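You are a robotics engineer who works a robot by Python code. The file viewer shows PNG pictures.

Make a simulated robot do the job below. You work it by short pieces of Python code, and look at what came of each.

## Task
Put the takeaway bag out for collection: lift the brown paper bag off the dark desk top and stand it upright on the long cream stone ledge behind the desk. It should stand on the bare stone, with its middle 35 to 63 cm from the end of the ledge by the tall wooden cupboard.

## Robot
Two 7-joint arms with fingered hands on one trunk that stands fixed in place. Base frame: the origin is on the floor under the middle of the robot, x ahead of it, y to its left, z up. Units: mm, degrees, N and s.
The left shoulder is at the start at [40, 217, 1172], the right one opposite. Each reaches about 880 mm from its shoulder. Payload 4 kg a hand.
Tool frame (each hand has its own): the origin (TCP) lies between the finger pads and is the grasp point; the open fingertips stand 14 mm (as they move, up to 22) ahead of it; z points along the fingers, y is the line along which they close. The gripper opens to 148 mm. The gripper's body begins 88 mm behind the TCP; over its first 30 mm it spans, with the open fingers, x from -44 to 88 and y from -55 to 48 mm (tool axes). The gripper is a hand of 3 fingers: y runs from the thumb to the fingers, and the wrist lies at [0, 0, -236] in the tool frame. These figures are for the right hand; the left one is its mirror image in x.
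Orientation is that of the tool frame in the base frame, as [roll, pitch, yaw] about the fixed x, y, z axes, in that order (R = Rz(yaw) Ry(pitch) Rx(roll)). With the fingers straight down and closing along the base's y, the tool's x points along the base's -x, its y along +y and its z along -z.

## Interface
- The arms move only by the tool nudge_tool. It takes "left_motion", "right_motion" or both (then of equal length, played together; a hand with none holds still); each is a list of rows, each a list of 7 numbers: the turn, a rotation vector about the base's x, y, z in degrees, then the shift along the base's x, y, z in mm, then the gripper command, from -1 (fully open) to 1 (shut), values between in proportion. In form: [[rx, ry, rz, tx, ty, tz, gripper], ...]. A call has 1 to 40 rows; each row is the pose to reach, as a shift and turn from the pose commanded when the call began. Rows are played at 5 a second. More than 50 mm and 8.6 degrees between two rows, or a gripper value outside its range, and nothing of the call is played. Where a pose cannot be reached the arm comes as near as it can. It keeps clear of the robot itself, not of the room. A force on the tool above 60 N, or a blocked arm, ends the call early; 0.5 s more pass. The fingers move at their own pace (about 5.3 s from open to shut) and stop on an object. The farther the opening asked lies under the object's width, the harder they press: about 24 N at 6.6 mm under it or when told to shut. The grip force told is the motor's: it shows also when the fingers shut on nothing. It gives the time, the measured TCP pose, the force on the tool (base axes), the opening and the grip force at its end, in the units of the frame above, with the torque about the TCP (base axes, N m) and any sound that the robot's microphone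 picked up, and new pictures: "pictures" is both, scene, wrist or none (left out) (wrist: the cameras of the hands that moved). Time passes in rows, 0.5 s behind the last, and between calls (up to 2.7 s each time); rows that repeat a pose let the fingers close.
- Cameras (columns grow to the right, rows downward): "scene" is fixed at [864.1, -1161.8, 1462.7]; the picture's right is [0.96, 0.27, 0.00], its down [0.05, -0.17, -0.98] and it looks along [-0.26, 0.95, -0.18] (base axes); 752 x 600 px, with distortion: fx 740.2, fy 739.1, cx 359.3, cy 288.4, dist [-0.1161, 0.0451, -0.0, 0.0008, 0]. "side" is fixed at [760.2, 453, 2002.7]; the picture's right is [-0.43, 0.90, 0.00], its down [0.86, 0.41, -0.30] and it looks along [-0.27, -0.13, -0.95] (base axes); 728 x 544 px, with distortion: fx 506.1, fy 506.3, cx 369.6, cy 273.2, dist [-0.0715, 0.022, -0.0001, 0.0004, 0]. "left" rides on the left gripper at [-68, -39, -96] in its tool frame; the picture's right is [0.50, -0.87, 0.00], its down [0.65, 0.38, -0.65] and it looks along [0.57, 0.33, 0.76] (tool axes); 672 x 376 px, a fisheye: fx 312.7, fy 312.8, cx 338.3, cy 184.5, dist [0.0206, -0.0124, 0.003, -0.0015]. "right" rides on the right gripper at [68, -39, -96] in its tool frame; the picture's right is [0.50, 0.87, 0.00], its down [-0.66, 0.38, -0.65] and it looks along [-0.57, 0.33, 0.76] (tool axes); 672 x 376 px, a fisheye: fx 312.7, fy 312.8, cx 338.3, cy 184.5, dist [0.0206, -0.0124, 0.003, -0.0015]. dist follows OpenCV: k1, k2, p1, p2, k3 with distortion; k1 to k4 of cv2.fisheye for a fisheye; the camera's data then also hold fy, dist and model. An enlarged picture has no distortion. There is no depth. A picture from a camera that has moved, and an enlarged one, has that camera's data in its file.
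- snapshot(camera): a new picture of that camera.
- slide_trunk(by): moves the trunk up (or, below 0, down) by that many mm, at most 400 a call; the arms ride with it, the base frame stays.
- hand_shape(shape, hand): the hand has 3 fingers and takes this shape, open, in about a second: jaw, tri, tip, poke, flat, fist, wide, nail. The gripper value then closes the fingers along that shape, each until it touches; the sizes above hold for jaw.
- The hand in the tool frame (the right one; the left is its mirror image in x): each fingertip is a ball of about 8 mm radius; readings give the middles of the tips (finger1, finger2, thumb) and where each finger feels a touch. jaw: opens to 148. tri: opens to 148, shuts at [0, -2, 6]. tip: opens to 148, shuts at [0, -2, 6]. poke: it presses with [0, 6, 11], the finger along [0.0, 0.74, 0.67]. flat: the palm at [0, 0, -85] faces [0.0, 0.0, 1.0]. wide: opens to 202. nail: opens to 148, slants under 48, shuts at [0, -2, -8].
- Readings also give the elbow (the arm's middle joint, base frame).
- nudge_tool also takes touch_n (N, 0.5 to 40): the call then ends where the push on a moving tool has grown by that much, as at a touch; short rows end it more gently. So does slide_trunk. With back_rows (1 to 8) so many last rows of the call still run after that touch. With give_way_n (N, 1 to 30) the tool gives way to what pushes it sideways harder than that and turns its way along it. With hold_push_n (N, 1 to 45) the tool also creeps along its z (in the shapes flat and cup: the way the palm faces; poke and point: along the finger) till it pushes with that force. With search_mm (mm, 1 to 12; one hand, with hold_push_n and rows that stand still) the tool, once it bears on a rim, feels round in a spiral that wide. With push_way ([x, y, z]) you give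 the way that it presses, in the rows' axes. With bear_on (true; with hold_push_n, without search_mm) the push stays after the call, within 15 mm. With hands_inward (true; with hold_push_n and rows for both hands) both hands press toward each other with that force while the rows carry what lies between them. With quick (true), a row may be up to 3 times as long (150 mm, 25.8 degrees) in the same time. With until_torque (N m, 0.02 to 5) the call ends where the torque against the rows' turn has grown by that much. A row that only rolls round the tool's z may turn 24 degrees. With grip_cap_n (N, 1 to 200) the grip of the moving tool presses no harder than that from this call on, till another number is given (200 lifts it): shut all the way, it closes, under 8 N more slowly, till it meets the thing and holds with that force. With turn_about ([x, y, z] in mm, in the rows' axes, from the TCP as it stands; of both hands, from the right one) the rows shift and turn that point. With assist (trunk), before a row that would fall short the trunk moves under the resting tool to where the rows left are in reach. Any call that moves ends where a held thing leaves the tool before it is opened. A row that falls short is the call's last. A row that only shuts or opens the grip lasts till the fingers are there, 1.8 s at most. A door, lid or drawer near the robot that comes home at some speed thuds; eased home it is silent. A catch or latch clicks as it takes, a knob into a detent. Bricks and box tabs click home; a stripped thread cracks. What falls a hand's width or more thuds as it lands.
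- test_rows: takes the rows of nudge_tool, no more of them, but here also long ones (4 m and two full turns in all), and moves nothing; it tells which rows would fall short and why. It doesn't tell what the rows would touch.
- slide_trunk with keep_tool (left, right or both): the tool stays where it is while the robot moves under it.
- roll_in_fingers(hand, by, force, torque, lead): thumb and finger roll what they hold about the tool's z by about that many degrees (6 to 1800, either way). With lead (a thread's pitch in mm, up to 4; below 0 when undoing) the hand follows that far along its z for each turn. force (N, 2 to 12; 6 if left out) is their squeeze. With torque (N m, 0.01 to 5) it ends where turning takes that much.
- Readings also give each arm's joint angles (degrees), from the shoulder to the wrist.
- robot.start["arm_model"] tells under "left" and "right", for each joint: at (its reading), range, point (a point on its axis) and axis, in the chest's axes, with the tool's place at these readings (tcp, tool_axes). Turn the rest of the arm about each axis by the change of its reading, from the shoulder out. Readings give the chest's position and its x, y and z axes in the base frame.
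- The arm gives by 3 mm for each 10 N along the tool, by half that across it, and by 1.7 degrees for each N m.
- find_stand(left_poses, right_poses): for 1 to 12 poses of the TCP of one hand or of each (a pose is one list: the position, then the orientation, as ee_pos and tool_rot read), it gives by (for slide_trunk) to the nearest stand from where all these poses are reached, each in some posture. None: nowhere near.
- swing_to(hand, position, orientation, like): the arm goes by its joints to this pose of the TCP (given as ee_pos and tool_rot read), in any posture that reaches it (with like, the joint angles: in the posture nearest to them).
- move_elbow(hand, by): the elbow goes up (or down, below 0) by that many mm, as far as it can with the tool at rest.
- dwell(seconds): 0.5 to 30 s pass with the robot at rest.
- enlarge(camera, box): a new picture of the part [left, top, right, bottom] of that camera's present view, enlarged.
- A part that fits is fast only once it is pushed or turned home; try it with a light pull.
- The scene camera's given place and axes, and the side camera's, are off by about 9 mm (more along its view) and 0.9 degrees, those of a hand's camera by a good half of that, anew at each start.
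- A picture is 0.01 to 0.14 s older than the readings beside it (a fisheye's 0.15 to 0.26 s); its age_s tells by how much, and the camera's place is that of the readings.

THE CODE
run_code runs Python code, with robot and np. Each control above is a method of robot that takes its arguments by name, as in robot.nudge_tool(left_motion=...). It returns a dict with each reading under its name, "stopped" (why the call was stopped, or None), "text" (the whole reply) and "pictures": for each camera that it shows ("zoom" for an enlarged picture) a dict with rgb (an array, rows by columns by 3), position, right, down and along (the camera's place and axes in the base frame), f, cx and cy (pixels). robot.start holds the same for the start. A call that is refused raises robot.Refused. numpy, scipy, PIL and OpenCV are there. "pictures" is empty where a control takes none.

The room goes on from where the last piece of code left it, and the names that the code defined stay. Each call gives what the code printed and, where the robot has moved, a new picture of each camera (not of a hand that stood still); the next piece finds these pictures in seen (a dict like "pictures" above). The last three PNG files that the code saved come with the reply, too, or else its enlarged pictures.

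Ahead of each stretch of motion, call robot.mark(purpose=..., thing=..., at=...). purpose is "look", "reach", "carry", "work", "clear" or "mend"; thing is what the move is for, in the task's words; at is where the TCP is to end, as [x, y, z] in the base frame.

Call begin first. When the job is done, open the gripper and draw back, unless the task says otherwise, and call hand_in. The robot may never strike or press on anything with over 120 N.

Request:
begin()

```text
The code runs in /workdir/runs/start0.
clock: 0.0
left_ee_pos: [313.8, 328.4, 1367.3]
left_tool_rot: [-179.9, 0.1, -180.0]
left_force: [0.5, -0.3, -1.1]
left_torque: [-0.01, 0.0, 0.0]
left_finger_gap: 148.1
left_gripper_force: 0.1
left_shape: jaw
left_fingertips: [[-71.0, 41.3, 5.4], [70.6, 41.3, 6.3], [-0.5, -81.9, 5.9]]
left_joint angles: [-0.5, 146.6, 29.3, 84.0, -86.9, 142.4, -123.9]
left_elbow: [68.4, 404.1, 1486.9]
right_ee_pos: [383.8, 9.2, 1343.1]
right_tool_rot: [180.0, -0.1, -180.0]
right_force: [0.3, -0.4, 1.0]
right_torque: [0.0, 0.02, 0.0]
right_finger_gap: 147.8
right_gripper_force: 0.1
right_shape: jaw
right_fingertips: [[70.8, 40.4, 6.1], [-71.6, 40.9, 6.1], [0.4, -82.3, 5.1]]
right_joint angles: [139.7, 5.1, -88.7, 65.2, -105.5, 148.9, 99.7]
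right_elbow: [279.1, -219.4, 1450.6]
trunk travel left (down, up): [-343.0, 163.0]
chest position: [4.5, 1.2, 1171.2]
chest axes: [[1.0, 0.0, -0.0031], [0.0, 1.0, -0.0013], [0.0031, 0.0013, 1.0]]
at 0 s; pictures: scene, right, left, side
```

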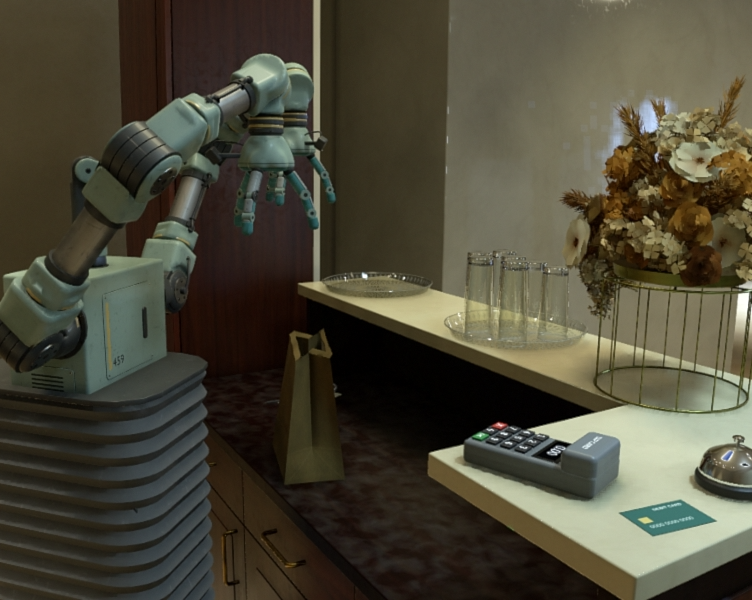

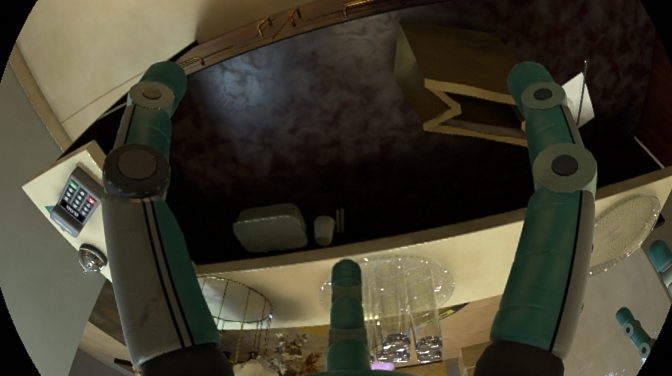

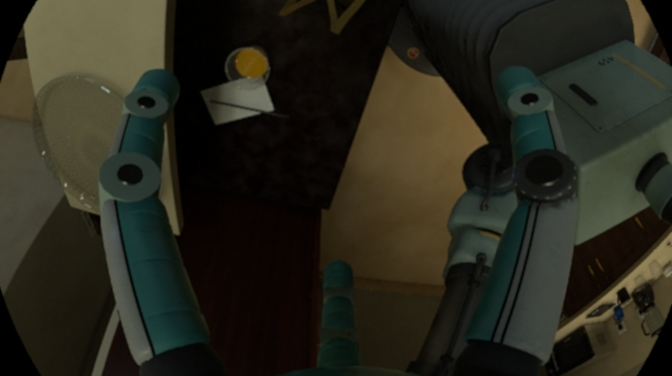

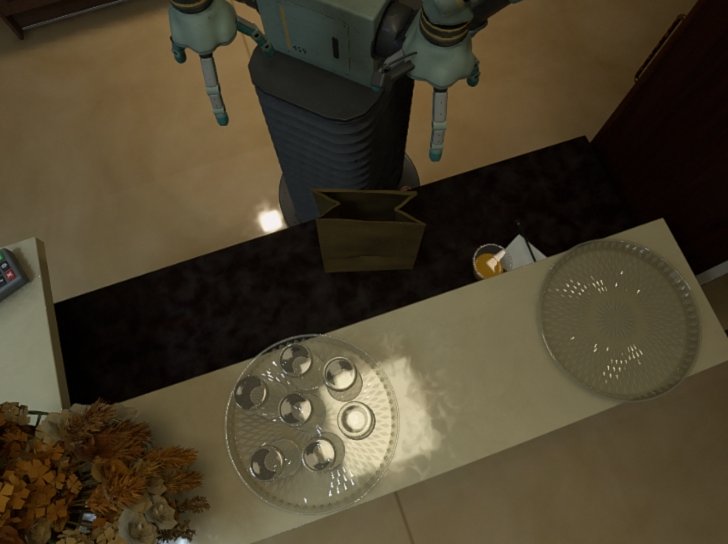

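```python
import numpy as np, cv2
from PIL import Image
S=robot.start
print(S.keys())
for k,v in S['pictures'].items():
    print(k,{a:(b if a!='rgb' else b.shape) for a,b in v.items()})
print(S['arm_model'])
z1=robot.enlarge(camera='scene',box=[230,300,400,500])
z2=robot.enlarge(camera='side',box=[290,160,450,290])
print(z1['pictures']['zoom'].keys())
for z in (z1,z2):
    print({a:(b if a!='rgb' else b.shape) for a,b in z['pictures']['zoom'].items()})
def gam(im,g=0.55): return (255*(im/255.)**g).astype(np.uint8)
Image.fromarray(gam(z1['pictures']['zoom']['rgb'])).save('a.png')
Image.fromarray(gam(z2['pictures']['zoom']['rgb'])).save('b.png')
```

```text
dict_keys(['stopped', 'text', 'clock', 'left_ee_pos', 'left_tool_rot', 'left_force', 'left_torque', 'left_finger_gap', 'left_gripper_force', 'left_shape', 'left_fingertips', 'left_joint angles', 'left_elbow', 'right_ee_pos', 'right_tool_rot', 'right_force', 'right_torque', 'right_finger_gap', 'right_gripper_force', 'right_shape', 'right_fingertips', 'right_joint angles', 'right_elbow', 'trunk travel left (down, up)', 'chest position', 'chest axes', 'pictures', 'arm_model'])
scene {'position': array([  864.1, -1161.8,  1462.7]), 'right': array([0.9633, 0.2685, 0.    ]), 'down': array([ 0.0475, -0.1703, -0.9842]), 'along': array([-0.2643,  0.9481, -0.1768]), 'f': 740.2, 'cx': 359.3, 'cy': 288.4, 'fy': 739.1, 'dist': array([-0.1161,  0.0451, -0.    ,  0.0008,  0.    ]), 'model': 'radial', 'age_s': 0.043, 'rgb': (600, 752, 3)}
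right {'position': array([ 316.2,  -30.5, 1438.8]), 'right': array([-4.996e-01,  8.663e-01,  3.000e-04]), 'down': array([0.6564, 0.3784, 0.6526]), 'along': array([ 0.5653,  0.3262, -0.7577]), 'f': 312.7, 'cx': 338.3, 'cy': 184.5, 'fy': 312.8, 'dist': array([ 0.0206, -0.0124,  0.003 , -0.0015]), 'model': 'fisheye', 'age_s': 0.213, 'rgb': (376, 672, 3)}
left {'position': array([ 380.6,  289.9, 1464.3]), 'right': array([-0.4984, -0.8669,  0.0013]), 'down': array([-0.6564,  0.3784,  0.6527]), 'along': array([-0.5664,  0.3244, -0.7577]), 'f': 312.7, 'cx': 338.3, 'cy': 184.5, 'fy': 312.8, 'dist': array([ 0.0206, -0.0124,  0.003 , -0.0015]), 'model': 'fisheye', 'age_s': 0.184, 'rgb': (376, 672, 3)}
side {'position': array([ 760.2,  453. , 2002.7]), 'right': array([-0.433 ,  0.9014,  0.    ]), 'down': array([ 0.8608,  0.4135, -0.2967]), 'along': array([-0.2675, -0.1285, -0.955 ]), 'f': 506.1, 'cx': 369.6, 'cy': 273.2, 'fy': 506.3, 'dist': array([-0.0715,  0.022 , -0.0001,  0.0004,  0.    ]), 'model': 'radial', 'age_s': 0.042, 'rgb': (544, 728, 3)}
{'left': {'at': [-0.47, 146.6, 29.26, 83.97, -86.92, 142.44, -123.9], 'range': [[-66.0, 170.0], [-23.0, 147.0], [-147.0, 147.0], [2.0, 144.0], [-164.0, 164.0], [-164.0, 164.0], [-172.0, 172.0]], 'point': [[36.4, 144.8, 1.1], [36.4, 215.0, 1.2], [36.8, 275.2, 92.8], [64.2, 403.3, 314.3], [138.8, 390.1, 369.6], [303.0, 324.3, 435.8], [303.4, 324.3, 380.8]], 'axis': [[0.0, -1.0, -0.0013], [1.0, 0.0, -0.0051], [-0.0043, -0.5493, -0.8356], [0.4864, 0.729, -0.4817], [-0.8693, 0.3485, -0.3504], [-0.4879, 0.7177, 0.4968], [-0.0072, -0.0002, 1.0]], 'slides': [False, False, False, False, False, False, False], 'tcp': [304.7, 324.3, 200.2], 'tool_axes': [[-1.0, -0.002, -0.0072], [-0.002, 1.0, 0.0001], [0.0072, 0.0002, -1.0]]}, 'right': {'at': [139.7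, 5.09, -88.67, 65.21, -105.5, 148.89, 99.67], 'range': [[-66.0, 170.0], [-23.0, 147.0], [-147.0, 147.0], [2.0, 144.0], [-164.0, 164.0], [-164.0, 164.0], [-172.0, 172.0]], 'point': [[36.4, -148.0, 0.7], [36.4, -218.1, 0.6], [106.7, -228.0, 84.1], [272.0, -221.0, 281.3], [316.1, -159.0, 336.2], [373.7, 4.7, 410.9], [373.9, 4.8, 355.9]], 'axis': [[0.0, -1.0, -0.0013], [0.7647, 0.0009, -0.6444], [0.6419, -0.0897, 0.7615], [-0.7658, -0.0239, 0.6426], [0.305, 0.8663, 0.3957], [-0.1427, 0.8552, -0.4983], [0.0043, 0.0029, -1.0]], 'slides': [False, False, False, False, False, False, False], 'tcp': [374.7, 5.3, 175.3], 'tool_axes': [[-1.0, 0.0007, -0.0043], [0.0007, 1.0, 0.0029], [0.0043, 0.0029, -1.0]]}}
dict_keys(['position', 'right', 'down', 'along', 'f', 'cx', 'cy', 'age_s', 'rgb'])
{'position': array([  864.1, -1161.8,  1462.7]), 'right': array([0.9633, 0.2685, 0.    ]), 'down': array([ 0.0475, -0.1703, -0.9842]), 'along': array([-0.2643,  0.9481, -0.1768]), 'f': 2183.7, 'cx': 508.6, 'cy': -34.4, 'age_s': 0.043, 'rgb': (599, 752, 3)}
{'position': array([ 760.2,  453. , 2002.7]), 'right': array([-0.433 ,  0.9014,  0.    ]), 'down': array([ 0.8608,  0.4135, -0.2967]), 'along': array([-0.2675, -0.1285, -0.955 ]), 'f': 2104.7, 'cx': 362.3, 'cy': 472.9, 'age_s': 0.042, 'rgb': (543, 728, 3)}
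at 0 s; pictures: a.png, b.png
```

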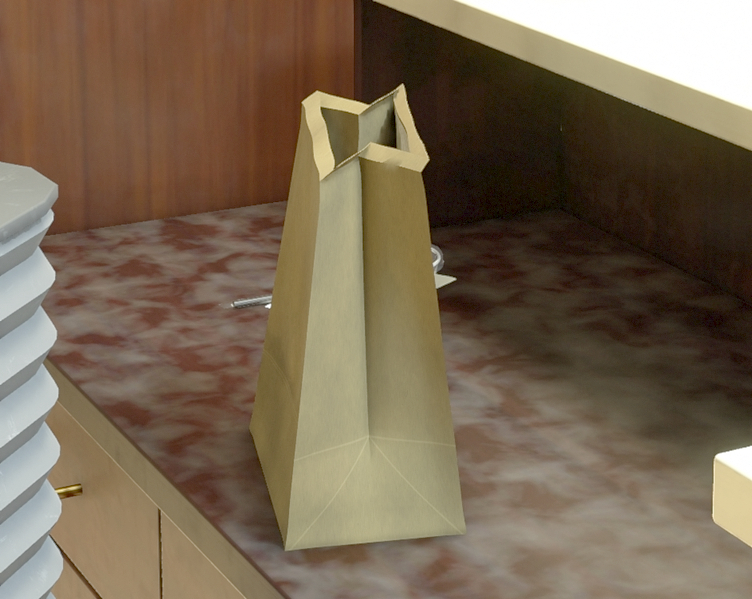

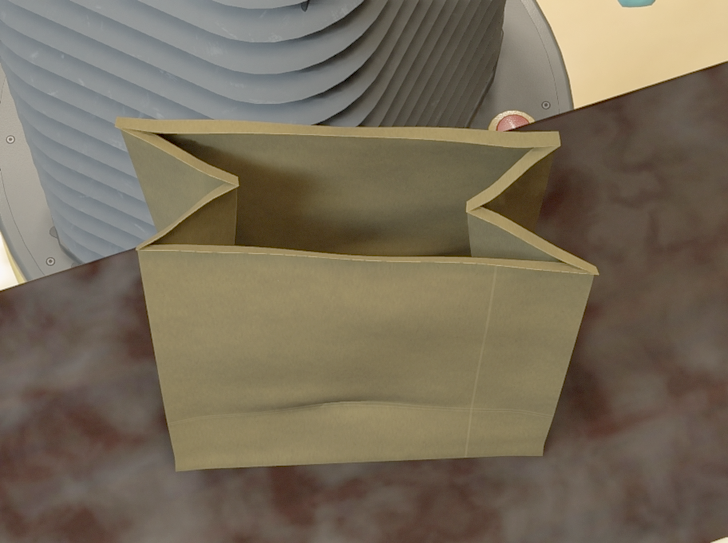

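```python
Z={'sc_bag':z1['pictures']['zoom'],'sd_bag':z2['pictures']['zoom']}
def zoom(name,cam,box,fn=None,g=0.8):
    z=robot.enlarge(camera=cam,box=box)['pictures']['zoom']; Z[name]=z
    Image.fromarray(gam(z['rgb'],g)).save(fn or name+'.png'); return z
zoom('r_bag','right',[380,0,600,160])
zoom('sd_end','side',[500,180,728,420])
zoom('sc_end','scene',[280,230,500,370])
print({a:(b if a!='rgb' else b.shape) for a,b in Z['r_bag'].items()})
```

```text
{'position': array([ 316.2,  -30.5, 1438.8]), 'right': array([-4.996e-01,  8.663e-01,  3.000e-04]), 'down': array([0.6564, 0.3784, 0.6526]), 'along': array([ 0.5653,  0.3262, -0.7577]), 'f': 570.1, 'cx': -76.8, 'cy': 622.3, 'age_s': 0.213, 'rgb': (672, 672, 3)}
at 0 s; pictures: r_bag.png, sd_end.png, sc_end.png
```

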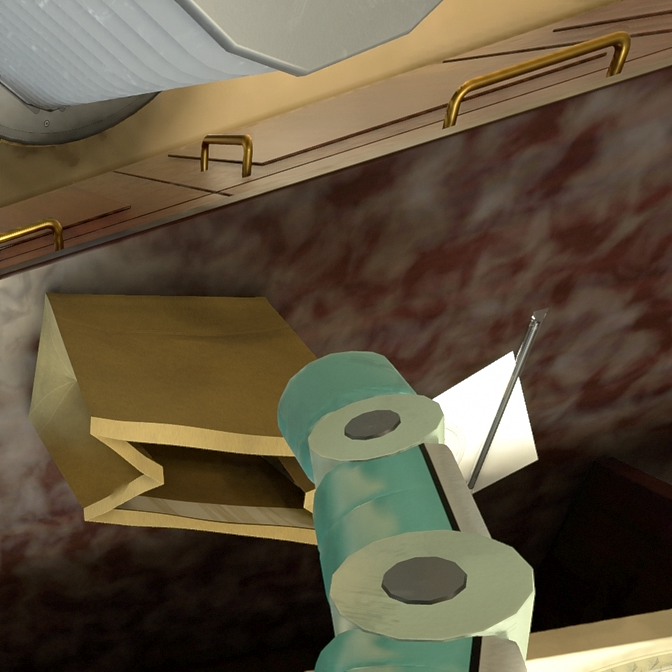

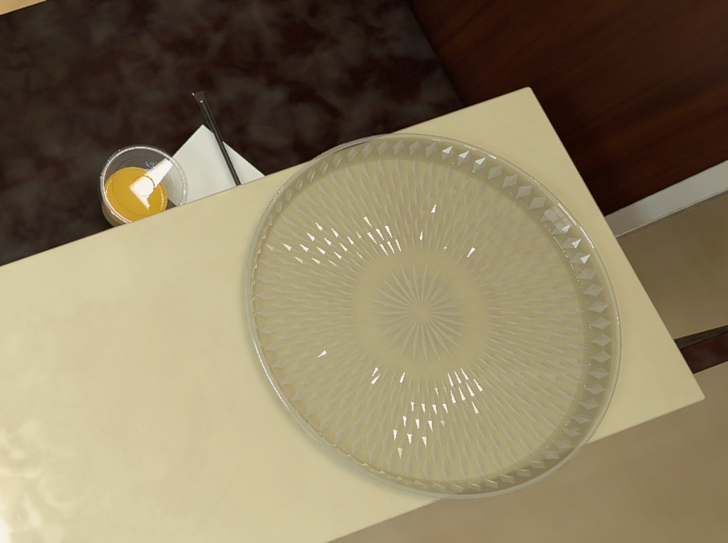

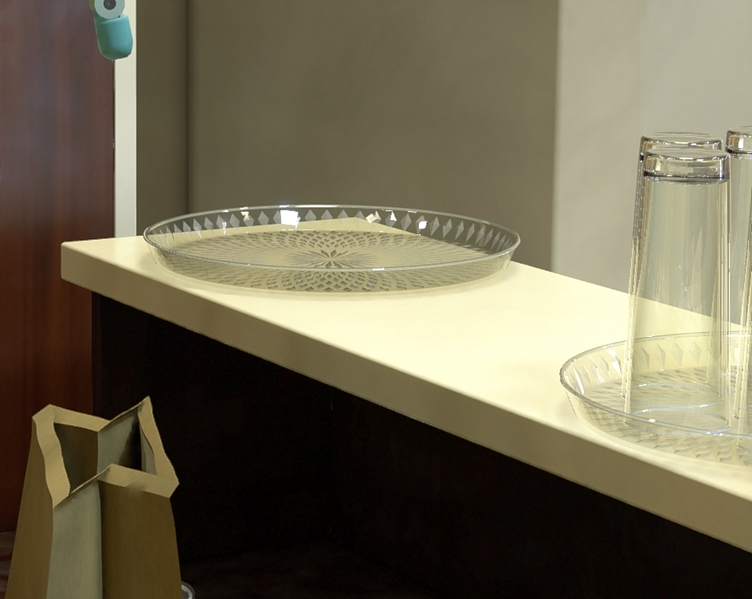

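```python
P0=S['pictures']
def ray(c,uv):
    u,v=uv; fx=c['f']; fy=c.get('fy',fx)
    K=np.array([[fx,0,c['cx']],[0,fy,c['cy']],[0,0,1.]])
    p=np.array([[[u,v]]],float)
    if c.get('model')=='fisheye': x,y=cv2.fisheye.undistortPoints(p,K,np.array(c['dist'],float))[0,0]
    elif c.get('model')=='radial': x,y=cv2.undistortPoints(p,K,np.array(c['dist'],float))[0,0]
    else: x,y=(u-c['cx'])/fx,(v-c['cy'])/fy
    d=x*np.array(c['right'])+y*np.array(c['down'])+np.array(c['along'])
    return np.array(c['position'],float),d/np.linalg.norm(d)
def proj(c,P):
    P=np.atleast_2d(np.array(P,float)); R=np.array([c['right'],c['down'],c['along']])
    q=(P-c['position'])@R.T; fx=c['f']; fy=c.get('fy',fx)
    K=np.array([[fx,0,c['cx']],[0,fy,c['cy']],[0,0,1.]])
    if c.get('model')=='fisheye': return cv2.fisheye.projectPoints(q[None],np.zeros(3),np.zeros(3),K,np.array(c['dist'],float))[0][0]
    d=np.array(c['dist'],float) if c.get('model')=='radial' else np.zeros(5)
    return cv2.projectPoints(q,np.zeros(3),np.zeros(3),K,d)[0][:,0]
def tri(*obs):
    A=np.zeros((3,3));b=np.zeros(3);rs=[ray(c,uv) for c,uv in obs]
    for o,d in rs:
        M=np.eye(3)-np.outer(d,d);A+=M;b+=M@o
    p=np.linalg.solve(A,b)
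    return p.round(1),[round(float(np.linalg.norm(np.cross(p-o,d))),1) for o,d in rs]
def onz(c,uv,z):
    o,d=ray(c,uv); return (o+d*(z-o[2])/d[2]).round(1)
print('top near-right',tri((Z['sc_bag'],(321,179)),(Z['sd_bag'],(117,124)),(Z['r_bag'],(91,430))))
print('top far-right',tri((Z['sc_bag'],(427,163)),(Z['sd_bag'],(138,248)),(Z['r_bag'],(85,519))))
print('top near-left',tri((Z['sc_bag'],(310,96)),(Z['sd_bag'],(559,140))))
print('top far-left',tri((Z['sc_bag'],(402,85)),(Z['sd_bag'],(597,272))))
print('bot far-right',tri((Z['sc_bag'],(465,533)),(Z['sd_bag'],(176,471)),(Z['r_bag'],(29,415))))
print('bot near-right',tri((Z['sc_bag'],(285,550)),(Z['r_bag'],(48,294))))
print('bot near-left',tri((Z['sc_bag'],(250,427)),(Z['r_bag'],(264,297))))
print('ledge corner',tri((Z['sc_end'],(62,243)),(Z['sd_end'],(529,87))))
print('ledge corner far',tri((Z['sc_end'],(357,218)),(Z['sd_end'],(704,398))))
print('tray',tri((Z['sc_end'],(330,259)),(Z['sd_end'],(420,313))))
zoom('sc_f','scene',[210,140,350,250]);zoom('sd_f1','side',[150,10,290,140]);zoom('sd_f2','side',[360,40,510,170])
```

```text
top near-right (array([ 384.7,  138.8, 1071.4]), [10.3, 5.9, 5.3])
top far-right (array([ 440.5,  179.8, 1074.7]), [6.8, 5.2, 2.5])
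top near-left (array([ 297.6,  338.8, 1072.9]), [7.2, 7.2])
top far-left (array([ 354.9,  384. , 1075.3]), [6.6, 6.6])
bot far-right (array([464.3, 190.5, 810. ]), [8.4, 8.6, 0.3])
bot near-right (array([353.5, 130.4, 815.1]), [6.2, 6.2])
bot near-left (array([253.1, 310.5, 820.9]), [4.7, 4.7])
ledge corner (array([ 141.3,  805.4, 1097.5]), [8.7, 8.7])
ledge corner far (array([ 348.2, 1010.1, 1097. ]), [9.3, 9.3])
tray (array([ 382.2,  778. , 1101.3]), [9.3, 9.3])
at 0 s; pictures: sc_f.png, sd_f1.png, sd_f2.png
```

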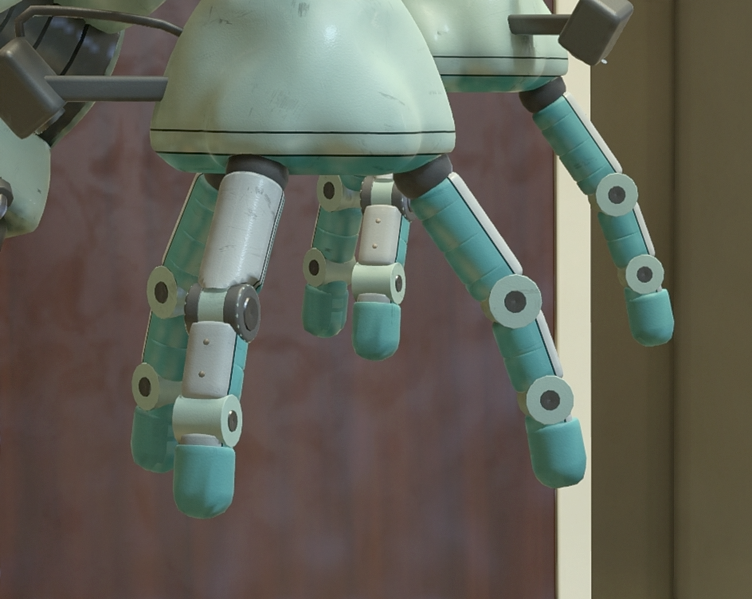

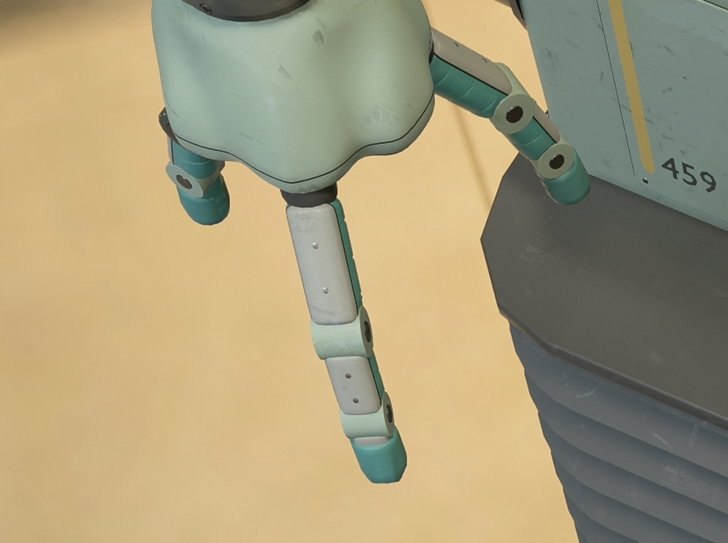

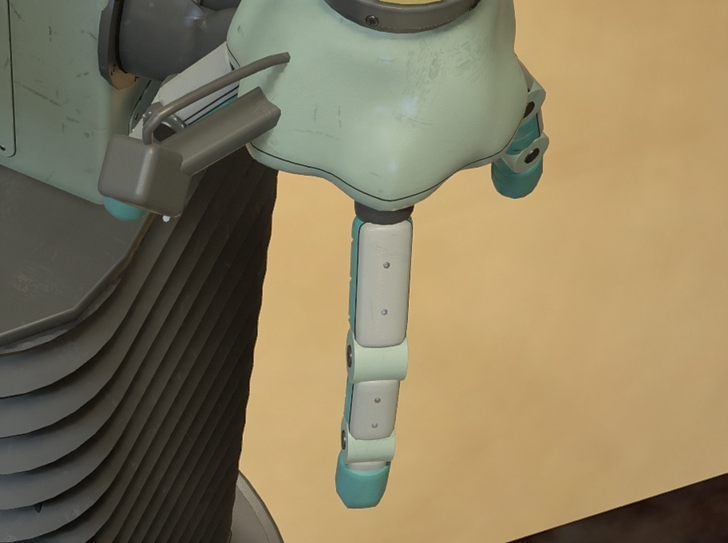

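```python
from scipy.spatial.transform import Rotation as Rot
from scipy.optimize import least_squares
def Rm(rpy): return Rot.from_euler('xyz',rpy,degrees=True).as_matrix()
tips={h:np.array(S[h+'_fingertips'])@Rm(S[h+'_tool_rot']).T+S[h+'_ee_pos'] for h in('left','right')}
for n in('sc_f','sd_f1','sd_f2'):
    for h in tips: print(n,h,proj(Z[n],tips[h]).round(0).tolist())
print(proj(P0['right'],tips['right']),proj(P0['left'],tips['left']))
zoom('l_bag','left',[180,0,420,140],g=0.6)
zoom('sd_gl','side',[190,300,470,530])
zoom('sc_gl','scene',[420,220,640,380])
```

```text
sc_f left [[677.0, 346.0], [351.0, 343.0], [404.0, 364.0]]
sc_f right [[187.0, 475.0], [591.0, 487.0], [233.0, 516.0]]
sd_f1 left [[1213.0, 609.0], [1362.0, 313.0], [989.0, 336.0]]
sd_f1 right [[549.0, 194.0], [368.0, 471.0], [195.0, 214.0]]
sd_f2 left [[342.0, 487.0], [494.0, 185.0], [113.0, 208.0]]
sd_f2 right [[-337.0, 63.0], [-521.0, 345.0], [-698.0, 83.0]]
[[524.5758494   84.32270824]
 [338.72435241 276.90288988]
 [151.67633973  84.41798485]] [[151.06982183  81.22240668]
 [336.91243089 272.940825  ]
 [523.18286335  79.66985155]]
at 0 s; pictures: l_bag.png, sd_gl.png, sc_gl.png
```

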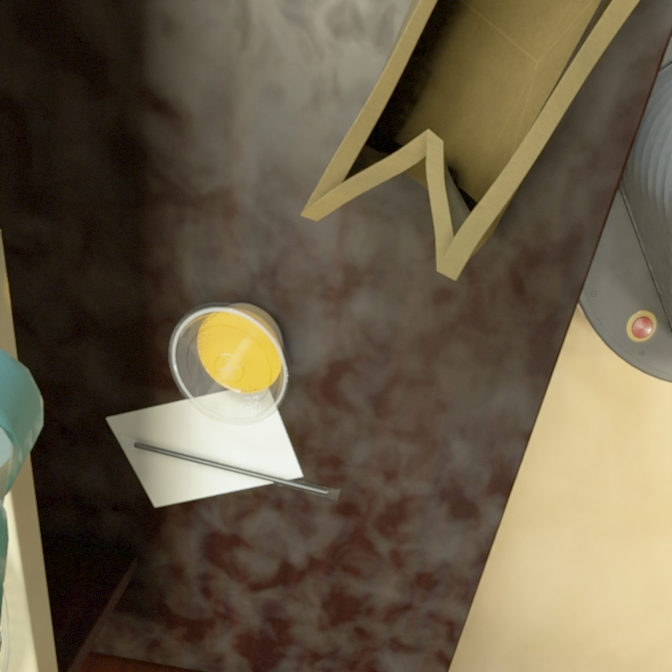

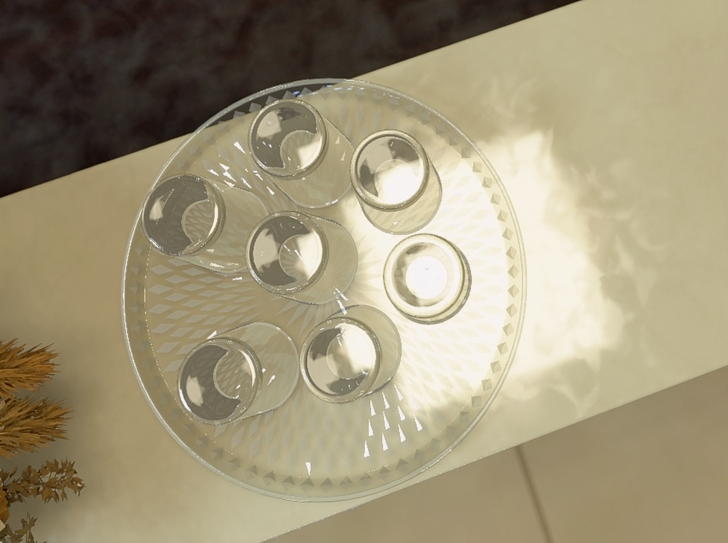

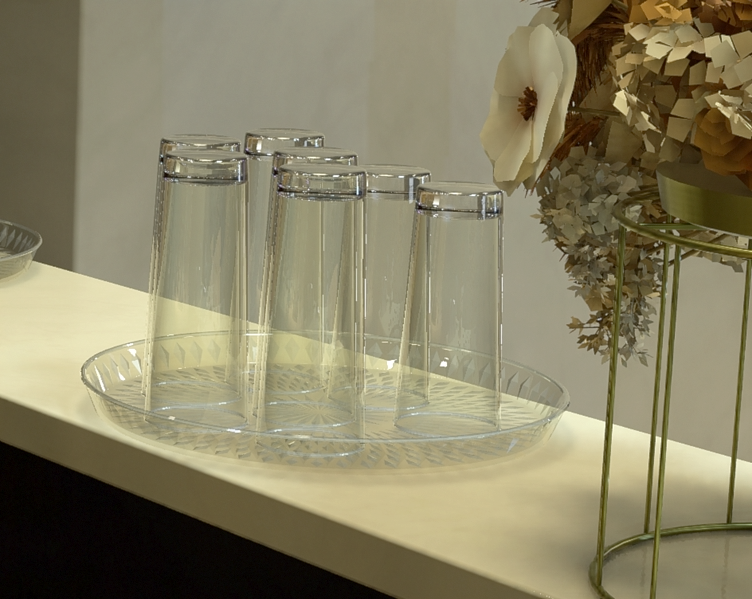

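```python
camof=lambda n:{'sc':'scene','sd':'side','r':'right','l':'left'}[n.split('_')[0]]
Z['sc_0']=P0['scene'];Z['sd_0']=P0['side'];Z['r_0']=P0['right'];Z['l_0']=P0['left']
known=[('sc_f',(651,325),tips['left'][0]),('sc_f',(325,317),tips['left'][1]),('sc_f',(376,339),tips['left'][2]),
('sc_f',(158,447),tips['right'][0]),('sc_f',(558,461),tips['right'][1]),('sc_f',(204,490),tips['right'][2]),
('sd_f1',(568,186),tips['right'][0]),('sd_f1',(383,463),tips['right'][1]),('sd_f1',(208,205),tips['right'][2]),
('sd_f2',(361,486),tips['left'][0]),('sd_f2',(515,178),tips['left'][1]),('sd_f2',(127,200),tips['left'][2])]
shared={'tnr':[('sc_bag',(321,179)),('sd_bag',(116,124)),('r_bag',(91,430))],
'tfr':[('sc_bag',(428,161)),('sd_bag',(137,248)),('r_bag',(85,519))],
'tnl':[('sc_bag',(310,96)),('sd_bag',(559,140)),('l_bag',(447,276))],
'tfl':[('sc_bag',(402,85)),('sd_bag',(598,273)),('l_bag',(304,216))],
'gl':[('sc_bag',(362,107)),('sd_bag',(468,207)),('l_bag',(431,131))],
'gr':[('sc_bag',(368,145)),('sd_bag',(238,183)),('r_bag',(163,477))],
'bfr':[('sc_bag',(465,533)),('sd_bag',(176,471)),('r_bag',(29,415))],
'bnr':[('sc_bag',(285,550)),('r_bag',(48,294))],
'bnl':[('sc_bag',(250,427)),('r_bag',(264,297))],
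'L1':[('sc_end',(62,243)),('sd_end',(529,87))],
'L2':[('sc_end',(357,218)),('sd_end',(704,398))],
'tray':[('sc_end',(330,259)),('sd_end',(420,313))],
'nap':[('r_bag',(513,351)),('sd_end',(203,125)),('l_bag',(303,476))],
'straw':[('r_bag',(539,314)),('sd_end',(198,93)),('l_bag',(338,495)),('sc_bag',(231,304))],
}
cams=['scene','side','right','left']
def corr(c,p):
    c=dict(c); R=Rot.from_rotvec(np.radians(p[:3])).as_matrix()
    for k in('right','down','along'): c[k]=R@np.array(c[k])
    c['position']=np.array(c['position'])+p[3:]; return c
names=list(shared)
X0=np.array([tri(*[(Z[n],uv) for n,uv in shared[k]])[0] for k in names])
def res(x):
    cp={c:x[6*i:6*i+6] for i,c in enumerate(cams)}; X=x[24:].reshape(-1,3); r=[]
    def add(n,uv,P,s):
        o,d=ray(corr(Z[n],cp[camof(n)]),uv); r.extend(np.cross(P-o,d)/s)
    for n,uv,P in known: add(n,uv,P,1.5)
    for k,P in zip(names,X):
        for n,uv in shared[k]: add(n,uv,P,1.5)
    for c in cams:
        s=1 if c in('scene','side') else .55
        r.extend(cp[c][:3]/(.6*s)); r.extend(cp[c][3:]/(7*s))
    g=dict(zip(names,X))
    r+= [(g['L1'][2]-g['L2'][2])/1,(g['bfr'][2]-g['bnr'][2]),(g['bnl'][2]-g['bnr'][2]),(g['nap'][2]-g['bnr'][2]-1)/2]
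    return np.array(r)
sol=least_squares(res,np.r_[np.zeros(24),X0.ravel()],diff_step=None)
CP={c:sol.x[6*i:6*i+6] for i,c in enumerate(cams)}
G=dict(zip(names,sol.x[24:].reshape(-1,3)))
print(sol.cost,{c:v.round(2) for c,v in CP.items()})
C=lambda n:corr(Z[n],CP[camof(n)])
for k in names: print(k,G[k].round(1),tri(*[(C(n),uv) for n,uv in shared[k]])[1])
zl=G['L1'][2]; zd=G['bnr'][2]
print('bfl',onz(C('sd_bag'),(543,456),zd))
print('near edge',onz(C('sd_end'),(0,266),zl),onz(C('sd_gl'),(581,0),zl),onz(C('sd_gl'),(0,197),zl))
print('far edge',onz(C('sd_end'),(330,542),zl),onz(C('sd_gl'),(727,366),zl),onz(C('sd_gl'),(264,542),zl))
def circ(P):
    P=np.array(P)[:,:2];A=np.c_[2*P,np.ones(len(P))];s=np.linalg.lstsq(A,(P**2).sum(1),rcond=None)[0];return s[:2],np.sqrt(s[2]+s[:2]@s[:2])
T1=circ([onz(C('sd_end'),p,zl+25) for p in[(247,285),(400,133),(620,335),(470,497),(300,425)]])
T2=circ([onz(C('sd_gl'),p,zl+25) for p in[(122,295),(325,78),(526,290),(325,502)]])
print(T1,T2)
print('glass',tri((C('sd_gl'),(424,275)),(C('sc_gl'),(285,133))),tri((C('sd_gl'),(390,167)),(C('sc_gl'),(200,139))))
```

```text
23.8259627812846 {'scene': array([-0.18, -0.4 , -0.06, 10.16, -3.26, -0.86]), 'side': array([-0.06,  0.03,  0.29,  0.78, -3.42, -5.48]), 'right': array([-0.14, -0.27, -0.5 , -0.92, -4.28,  0.9 ]), 'left': array([-0.08, -0.11, -0.17,  1.37, -4.21, -0.5 ])}
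tnr [ 391.3  135.3 1065. ] [3.4, 0.6, 3.1]
tfr [ 447.7  176.4 1069.5] [0.6, 0.6, 0.3]
tnl [ 305.1  334.1 1066.5] [0.2, 0.6, 0.8]
tfl [ 362.2  379.8 1068.5] [0.8, 0.3, 0.9]
gl [ 357.5  309.5 1067.6] [2.0, 0.5, 1.8]
gr [ 395.5  203.7 1068.5] [1.4, 0.4, 1.5]
bfr [471.9 186.  803.1] [0.9, 2.1, 1.9]
bnr [362.5 129.7 803.2] [1.2, 1.2]
bnl [260.  317.3 803.6] [0.4, 0.4]
L1 [ 148.5  799.3 1089.5] [0.1, 0.1]
L2 [ 354.6 1004.5 1089.3] [0.1, 0.1]
tray [ 388.9  772.9 1093.7] [1.0, 1.0]
nap [167.8 582.9 804.2] [0.7, 0.3, 1.0]
straw [137.8 562.8 810.4] [0.5, 1.9, 1.3, 3.4]
bfl [370.1 378.1 803.2]
near edge [ 504.7  442.4 1089.5] [ 510.3  436.9 1089.5] [ 846.9  100.4 1089.5]
far edge [ 595.8  766.9 1089.5] [ 716.3  646.7 1089.5] [ 967.4  397.1 1089.5]
(array([389.12779804, 772.39230748]), np.float64(150.70598350728525)) (array([790.57650584, 354.75268524]), np.float64(147.66545601336225))
glass (array([ 756.7,  423.8, 1257.2]), [0.3, 0.3]) (array([ 708. ,  375.6, 1257.5]), [0.1, 0.1])
at 0 s; pictures: none, as the robot has not moved
```

```python
L1=G['L1'].copy(); U=np.array([846.9-148.5,100.4-799.3,0]);U/=np.linalg.norm(U);V=np.array([-U[1],U[0],0])
st=lambda p:(np.round((np.array(p)-L1)@U,1),np.round((np.array(p)-L1)@V,1))
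G['bfl']=onz(C('sd_bag'),(543,456),zd)
topc=np.mean([G[k] for k in('tnr','tfr','tnl','tfl')],0); botc=np.mean([G[k] for k in('bnr','bfr','bnl','bfl')],0)
a=G['tnl']+G['tfl']-G['tnr']-G['tfr']; ang_top=np.degrees(np.arctan2(a[1],a[0]))
b=G['bnl']+G['bfl']-G['bnr']-G['bfr']; ang_bot=np.degrees(np.arctan2(b[1],b[0]))
print(topc,botc,ang_top,ang_bot)
A=np.array([np.cos(np.radians(ang_top)),np.sin(np.radians(ang_top)),0]);N=np.array([A[1],-A[0],0])
for p in[(160,119),(240,121),(340,126),(440,128),(520,130),(180,251),(260,254),(360,260),(440,262),(520,267)]:
    q=onz(C('sd_bag'),p,1067.5)-topc; print(p,round(q@A,1),round(q@N,1))
def grasp_R(sign,tilt,ang=113.5):
    A=np.array([np.cos(np.radians(ang)),np.sin(np.radians(ang)),0]);N=np.array([A[1],-A[0],0])
    y=-sign*N; z=sign*A*np.sin(np.radians(tilt))+np.array([0,0,-1.])*np.cos(np.radians(tilt))
    return np.c_[np.cross(y,z),y,z]
rpy=lambda R:Rot.from_matrix(R).as_euler('xyz',degrees=True).round(2).tolist()
ease=lambda u:(1-np.cos(np.pi*np.clip(u,0,1)))/2
def rows_from(p0,R0,poses,g):
    return [[*np.degrees(Rot.from_matrix(R@R0.T).as_rotvec()).tolist(),*(np.array(p)-p0).tolist(),float(g if np.isscalar(g) else g[i])] for i,(p,R) in enumerate(poses)]
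def slerp(R0,R1,u): return Rot.from_rotvec(Rot.from_matrix(R1@R0.T).as_rotvec()*u).as_matrix()@R0
p0=np.array(S['left_ee_pos']);R0=Rm(S['left_tool_rot'])
for sign,turn in((1,45-ang_bot),(-1,225-ang_bot)):
    Rg=grasp_R(sign,15); pg=topc-sign*A*20+Rg[:,1]*16; pg[2]=1042
    Rt=Rot.from_euler('z',turn,degrees=True).as_matrix(); tgt=L1+480*U+140*V
    pp=tgt+Rt@(pg-botc); Rp=Rt@Rg
    print(sign,pg,rpy(Rg),pp,rpy(Rp))
    pre=pg+[0,0,80]; n=22
    poses=[(p0+(pre-p0)*ease(i/n),slerp(R0,Rg,ease(i/n))) for i in range(1,n+1)]+[(pg+[0,0,40],Rg),(pg,Rg)]
    print(robot.test_rows(left_motion=rows_from(p0,R0,poses,-1))['text'])
    print(robot.find_stand(left_poses=[[*pp,*rpy(Rp)],[*(pp+[0,0,45]),*rpy(Rp)]])['text'])
    print(robot.find_stand(left_poses=[[*pg,*rpy(Rg)],[*pp,*rpy(Rp)],[*(pp+[0,0,45]),*rpy(Rp)]])['text'])
```

```text
[ 376.58968222  256.37776731 1067.36554639] [366.14188669 252.76542618 803.27827671] 113.12446837631056 118.27846473544976
(160, 119) -95.8 -36.0
(240, 121) -56.8 -36.8
(340, 126) -7.9 -36.5
(440, 128) 40.9 -37.9
(520, 130) 79.8 -38.6
(180, 251) -80.9 33.2
(260, 254) -42.6 32.8
(360, 260) 5.4 33.6
(440, 262) 43.6 32.7
(520, 267) 81.8 33.4
1 [ 369.77131891  231.60470491 1042.        ] [180.0, 15.0, -66.5] [ 567.6215333   549.11696433 1328.17676333] [-180.0, 15.0, -139.78]
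every row is in reach
left fingertips at the last pose, as now bent (base frame): [[302.0, 278.0, 1056.0], [357.0, 152.0, 1019.0], [442.0, 264.0, 1038.0]]
by: None
by: None
-1 [ 383.40804553  281.1508297  1042.        ] [180.0, 15.0, 113.5] [ 554.69026086  567.05028393 1328.17676333] [-180.0, 15.0, -139.78]
every row is in reach
left fingertips at the last pose, as now bent (base frame): [[447.0, 232.0, 1056.0], [392.0, 357.0, 1019.0], [307.0, 245.0, 1038.0]]
by: None
by: None
at 0 s; pictures: scene, side
```

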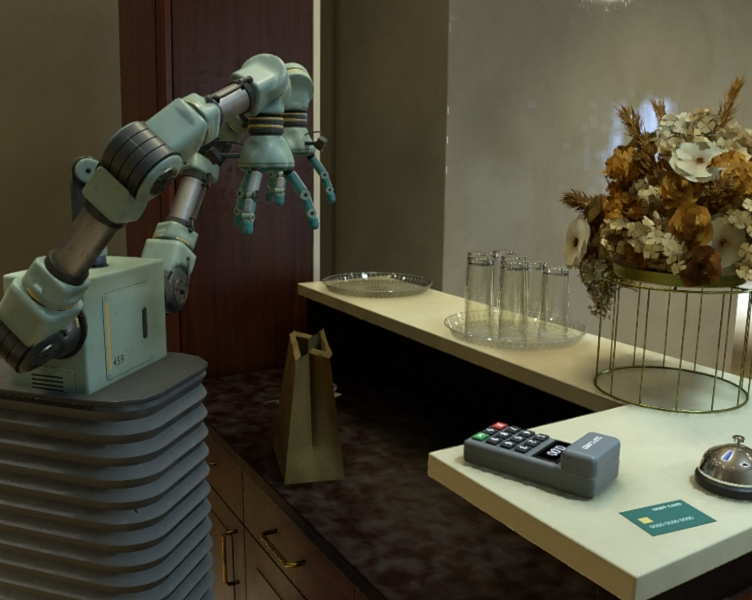

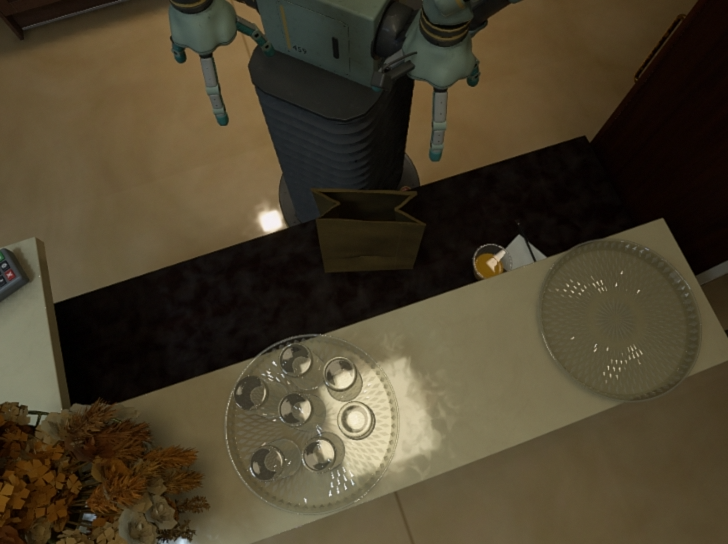

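```python
AM=S['arm_model']['left']
def fk(q):
    T=np.eye(4);pts=[]
    for i in range(7):
        p=np.array(AM['point'][i]);pts.append(T[:3,:3]@p+T[:3,3])
        ax=np.array(AM['axis'][i]);R=Rot.from_rotvec(ax/np.linalg.norm(ax)*np.radians(q[i]-AM['at'][i])).as_matrix()
        M=np.eye(4);M[:3,:3]=R;M[:3,3]=p-R@p;T=T@M
    return T[:3,:3]@AM['tcp']+T[:3,3],T[:3,:3]@np.array(AM['tool_axes']).T,np.array(pts)
CH=np.array(S['chest position']);CA=np.array(S['chest axes']).T
rng=np.array(AM['range'])
def ik(p,R,q0,dz=0):
    def r(q):
        a,b,_=fk(q); return np.r_[CA@a+CH+[0,0,dz]-p,5*np.degrees(Rot.from_matrix(CA@b@R.T).as_rotvec()),0.02*(q-q0)]
    s=least_squares(r,np.clip(q0,rng[:,0]+.01,rng[:,1]-.01),bounds=(rng[:,0],rng[:,1])); return s.x,np.linalg.norm(s.fun[:6])
def plan(sign,tilt,t=140,s=480,off=20,fin=45):
    turn=(fin if sign==1 else fin+180)-ang_bot
    Rg=grasp_R(sign,tilt); pg=topc-sign*A*off+Rg[:,1]*16; pg[2]=1042
    Rt=Rot.from_euler('z',turn,degrees=True).as_matrix(); tgt=L1+s*U+t*V
    return pg,Rg,tgt+Rt@(pg-botc),Rt@Rg
for tilt in(10,15,18,20,25,30,35,40,45):
    pg,Rg,pp,Rp=plan(1,tilt)
    out=[robot.find_stand(left_poses=[[*(pp+[0,0,h]),*rpy(Rp)]])['text'] for h in(0,45)]
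    q,e=ik(pp+[0,0,45],Rp,np.array([60,100,0,50,-80,140,-80.]),160)
    print(tilt,out,q.round(0),round(e,1))
```

```text
10 ['by: None', 'by: None'] [ -52.  147.   28.   21.  -88.  120. -114.] 0.2
15 ['by: None', 'by: None'] [-42. 144.  19.  41. -77. 102. -97.] 0.0
18 ['by: None', 'by: None'] [-38. 143.  21.  49. -80.  96. -90.] 0.0
20 ['by: 100.0', 'by: None'] [-36. 141.  21.  53. -81.  93. -85.] 0.0
25 ['by: 100.0', 'by: 100.0'] [-33. 139.  22.  62. -86.  86. -76.] 0.0
30 ['by: 100.0', 'by: 100.0'] [-30. 136.  23.  70. -92.  81. -67.] 0.0
35 ['by: 100.0', 'by: 100.0'] [-27. 134.  23.  77. -99.  77. -59.] 0.0
40 ['by: 100.0', 'by: 100.0'] [ -25.  132.   24.   84. -107.   75.  -51.] 0.0
45 ['by: 100.0', 'by: 100.0'] [ -24.  130.   25.   89. -116.   74.  -44.] 0.0
at 0 s; pictures: scene, side
```

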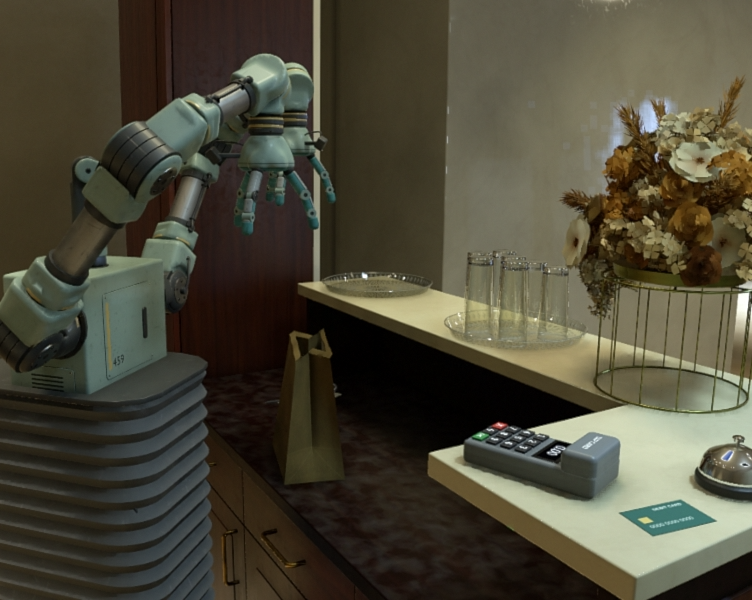

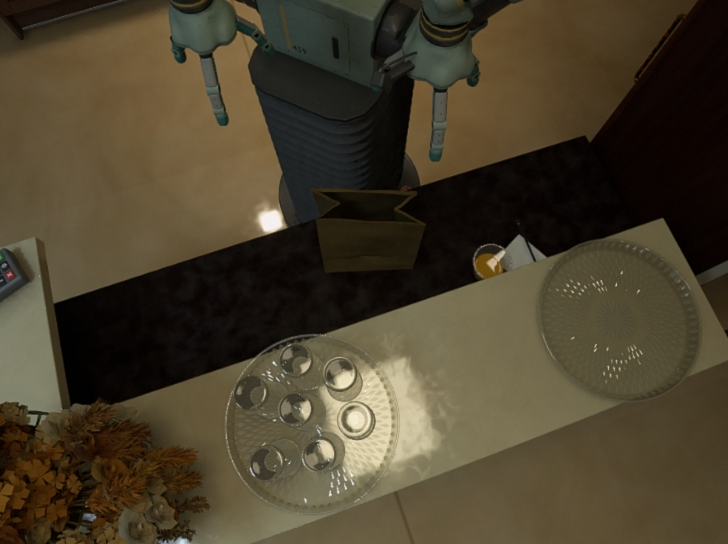

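```python
for sign,tilt in((1,15),(1,18),(-1,15),(-1,18)):
    pg,Rg,pp,Rp=plan(sign,tilt); D=np.array([0,0,150.])
    poses=[(pg+[0,0,80],Rg),(pg,Rg),(pg+[0,0,330]-D,slerp(Rg,Rp,.4)),(pp+[0,0,45]-D-200*V,Rp),(pp+[0,0,45]-D,Rp),(pp-D,Rp),(pp-D+[0,0,75]-25*V,Rp),(pp-D+[0,0,110]-150*V,Rp)]
    print(sign,tilt,robot.test_rows(left_motion=rows_from(p0,R0,poses,-1))['text'])
    q=np.array(S['left_joint angles']);pa,Ra=p0,R0
    for p,R in poses:
        for u in np.linspace(.2,1,5): q,e=ik(pa+(p-pa)*u,slerp(Ra,R,u),q)
        pa,Ra=p,R; el=CA@fk(q)[2][3]+CH
        print('  ',q.round(0),round(e,1),el.round(0),st(el))
```

```text
1 15 every row is in reach
left fingertips at the last pose, as now bent (base frame): [[486.0, 518.0, 1302.0], [382.0, 429.0, 1266.0], [514.0, 380.0, 1284.0]]
   [-35. 147.  50. 116. -84. 103.  51.] 0.0 [ 239.  396. 1423.] (np.float64(349.0), np.float64(-221.5))
   [-44. 146.  49. 123. -90.  93.  64.] 0.0 [ 275.  401. 1384.] (np.float64(371.4), np.float64(-191.6))
   [-26. 147.  56. 109. -89. 119.  11.] 0.0 [ 196.  394. 1452.] (np.float64(319.9), np.float64(-253.1))
   [ -17.  128.   39.  100. -102.  113.  -57.] 0.0 [ 135.  491. 1396.] (np.float64(208.3), np.float64(-227.9))
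   [-45. 141.  37.  38. -97. 111. -99.] 0.0 [ 267.  431. 1364.] (np.float64(344.8), np.float64(-176.4))
   [-45. 136.  39.  50. -98. 104. -88.] 0.0 [ 253.  457. 1350.] (np.float64(315.9), np.float64(-168.6))
   [-39. 141.  36.  43. -98. 114. -97.] 0.0 [ 248.  430. 1386.] (np.float64(331.8), np.float64(-190.7))
   [ -19.  136.   36.   78. -101.  119.  -76.] 0.0 [ 156.  455. 1425.] (np.float64(248.5), np.float64(-237.9))
1 18 every row is in reach
left fingertips at the last pose, as now bent (base frame): [[486.0, 517.0, 1306.0], [383.0, 430.0, 1262.0], [514.0, 380.0, 1284.0]]
   [-39. 147.  54. 115. -89. 110.  51.] 0.0 [ 254.  395. 1411.] (np.float64(360.6), np.float64(-211.6))
   [-48. 146.  54. 122. -94. 101.  63.] 0.0 [ 289.  400. 1369.] (np.float64(381.6), np.float64(-182.5))
   [-29. 147.  61. 109. -95. 125.  11.] 0.0 [ 210.  393. 1445.] (np.float64(330.5), np.float64(-243.9))
   [ -19.  126.   43.  103. -108.  116.  -55.] 0.0 [ 136.  499. 1385.] (np.float64(203.5), np.float64(-221.3))
   [ -43.  138.   42.   46. -102.  108.  -92.] 0.0 [ 251.  447. 1364.] (np.float64(321.8), np.float64(-176.5))
   [ -44.  133.   43.   56. -104.  102.  -83.] 0.0 [ 240.  470. 1346.] (np.float64(297.9), np.float64(-167.8))
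   [ -38.  138.   40.   50. -103.  112.  -91.] 0.0 [ 234.  445. 1383.] (np.float64(311.4), np.float64(-190.0))
   [ -20.  134.   40.   81. -106.  120.  -73.] 0.0 [ 153.  465. 1416.] (np.float64(239.3), np.float64(-232.8))
-1 15 every row is in reach
left fingertips at the last pose, as now bent (base frame): [[474.0, 536.0, 1302.0], [369.0, 447.0, 1266.0], [501.0, 398.0, 1284.0]]
   [ -27.  120.   45.  119.  -81.   89. -136.] 0.0 [ 150.  523. 1341.] (np.float64(197.1), np.float64(-194.2))
   [ -35.  117.   42.  126.  -88.   78. -129.] 0.0 [ 164.  534. 1308.] (np.float64(199.0), np.float64(-176.8))
   [-15. 128.  46. 114. -82.  98. -97.] 0.0 [ 124.  490. 1401.] (np.float64(201.0), np.float64(-236.1))
   [-11. 129.  29. 101. -98. 109. -58.] 0.0 [ 111.  490. 1405.] (np.float64(192.5), np.float64(-245.2))
   [ -42.  140.   30.   39.  -91.  109. -100.] 0.0 [ 257.  437. 1369.] (np.float64(332.9), np.float64(-179.6))
   [-42. 135.  32.  51. -92. 101. -90.] 0.0 [ 241.  461. 1357.] (np.float64(304.8), np.float64(-173.5))
   [-37. 141.  29.  44. -92. 112. -99.] 0.0 [ 237.  435. 1391.] (np.float64(320.0), np.float64(-195.2))
   [-15. 137.  28.  78. -96. 115. -78.] 0.0 [ 137.  455. 1433.] (np.float64(235.7), np.float64(-251.2))
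-1 18 every row is in reach
left fingertips at the last pose, as now bent (base frame): [[473.0, 535.0, 1306.0], [370.0, 448.0, 1262.0], [501.0, 398.0, 1284.0]]
   [ -26.  117.   45.  120.  -81.   87. -137.] 0.0 [ 143.  530. 1330.] (np.float64(186.6), np.float64(-193.6))
   [ -35.  114.   41.  126.  -87.   76. -129.] 0.0 [ 155.  541. 1297.] (np.float64(187.2), np.float64(-177.9))
   [-14. 126.  47. 116. -82.  96. -95.] 0.0 [ 117.  498. 1393.] (np.float64(190.5), np.float64(-235.0))
   [ -10.  129.   30.  104. -100.  107.  -55.] 0.0 [ 106.  493. 1404.] (np.float64(187.1), np.float64(-246.7))
   [-39. 138.  31.  47. -93. 103. -93.] 0.0 [ 239.  449. 1374.] (np.float64(311.9), np.float64(-183.8))
   [-39. 133.  32.  57. -95.  97. -84.] 0.0 [ 228.  470. 1359.] (np.float64(288.7), np.float64(-176.6))
   [-34. 139.  30.  51. -94. 107. -92.] 0.0 [ 221.  445. 1394.] (np.float64(301.5), np.float64(-199.0))
   [-13. 136.  29.  82. -98. 112. -74.] 0.0 [ 130.  460. 1431.] (np.float64(226.8), np.float64(-253.4))
at 0 s; pictures: scene, side
```

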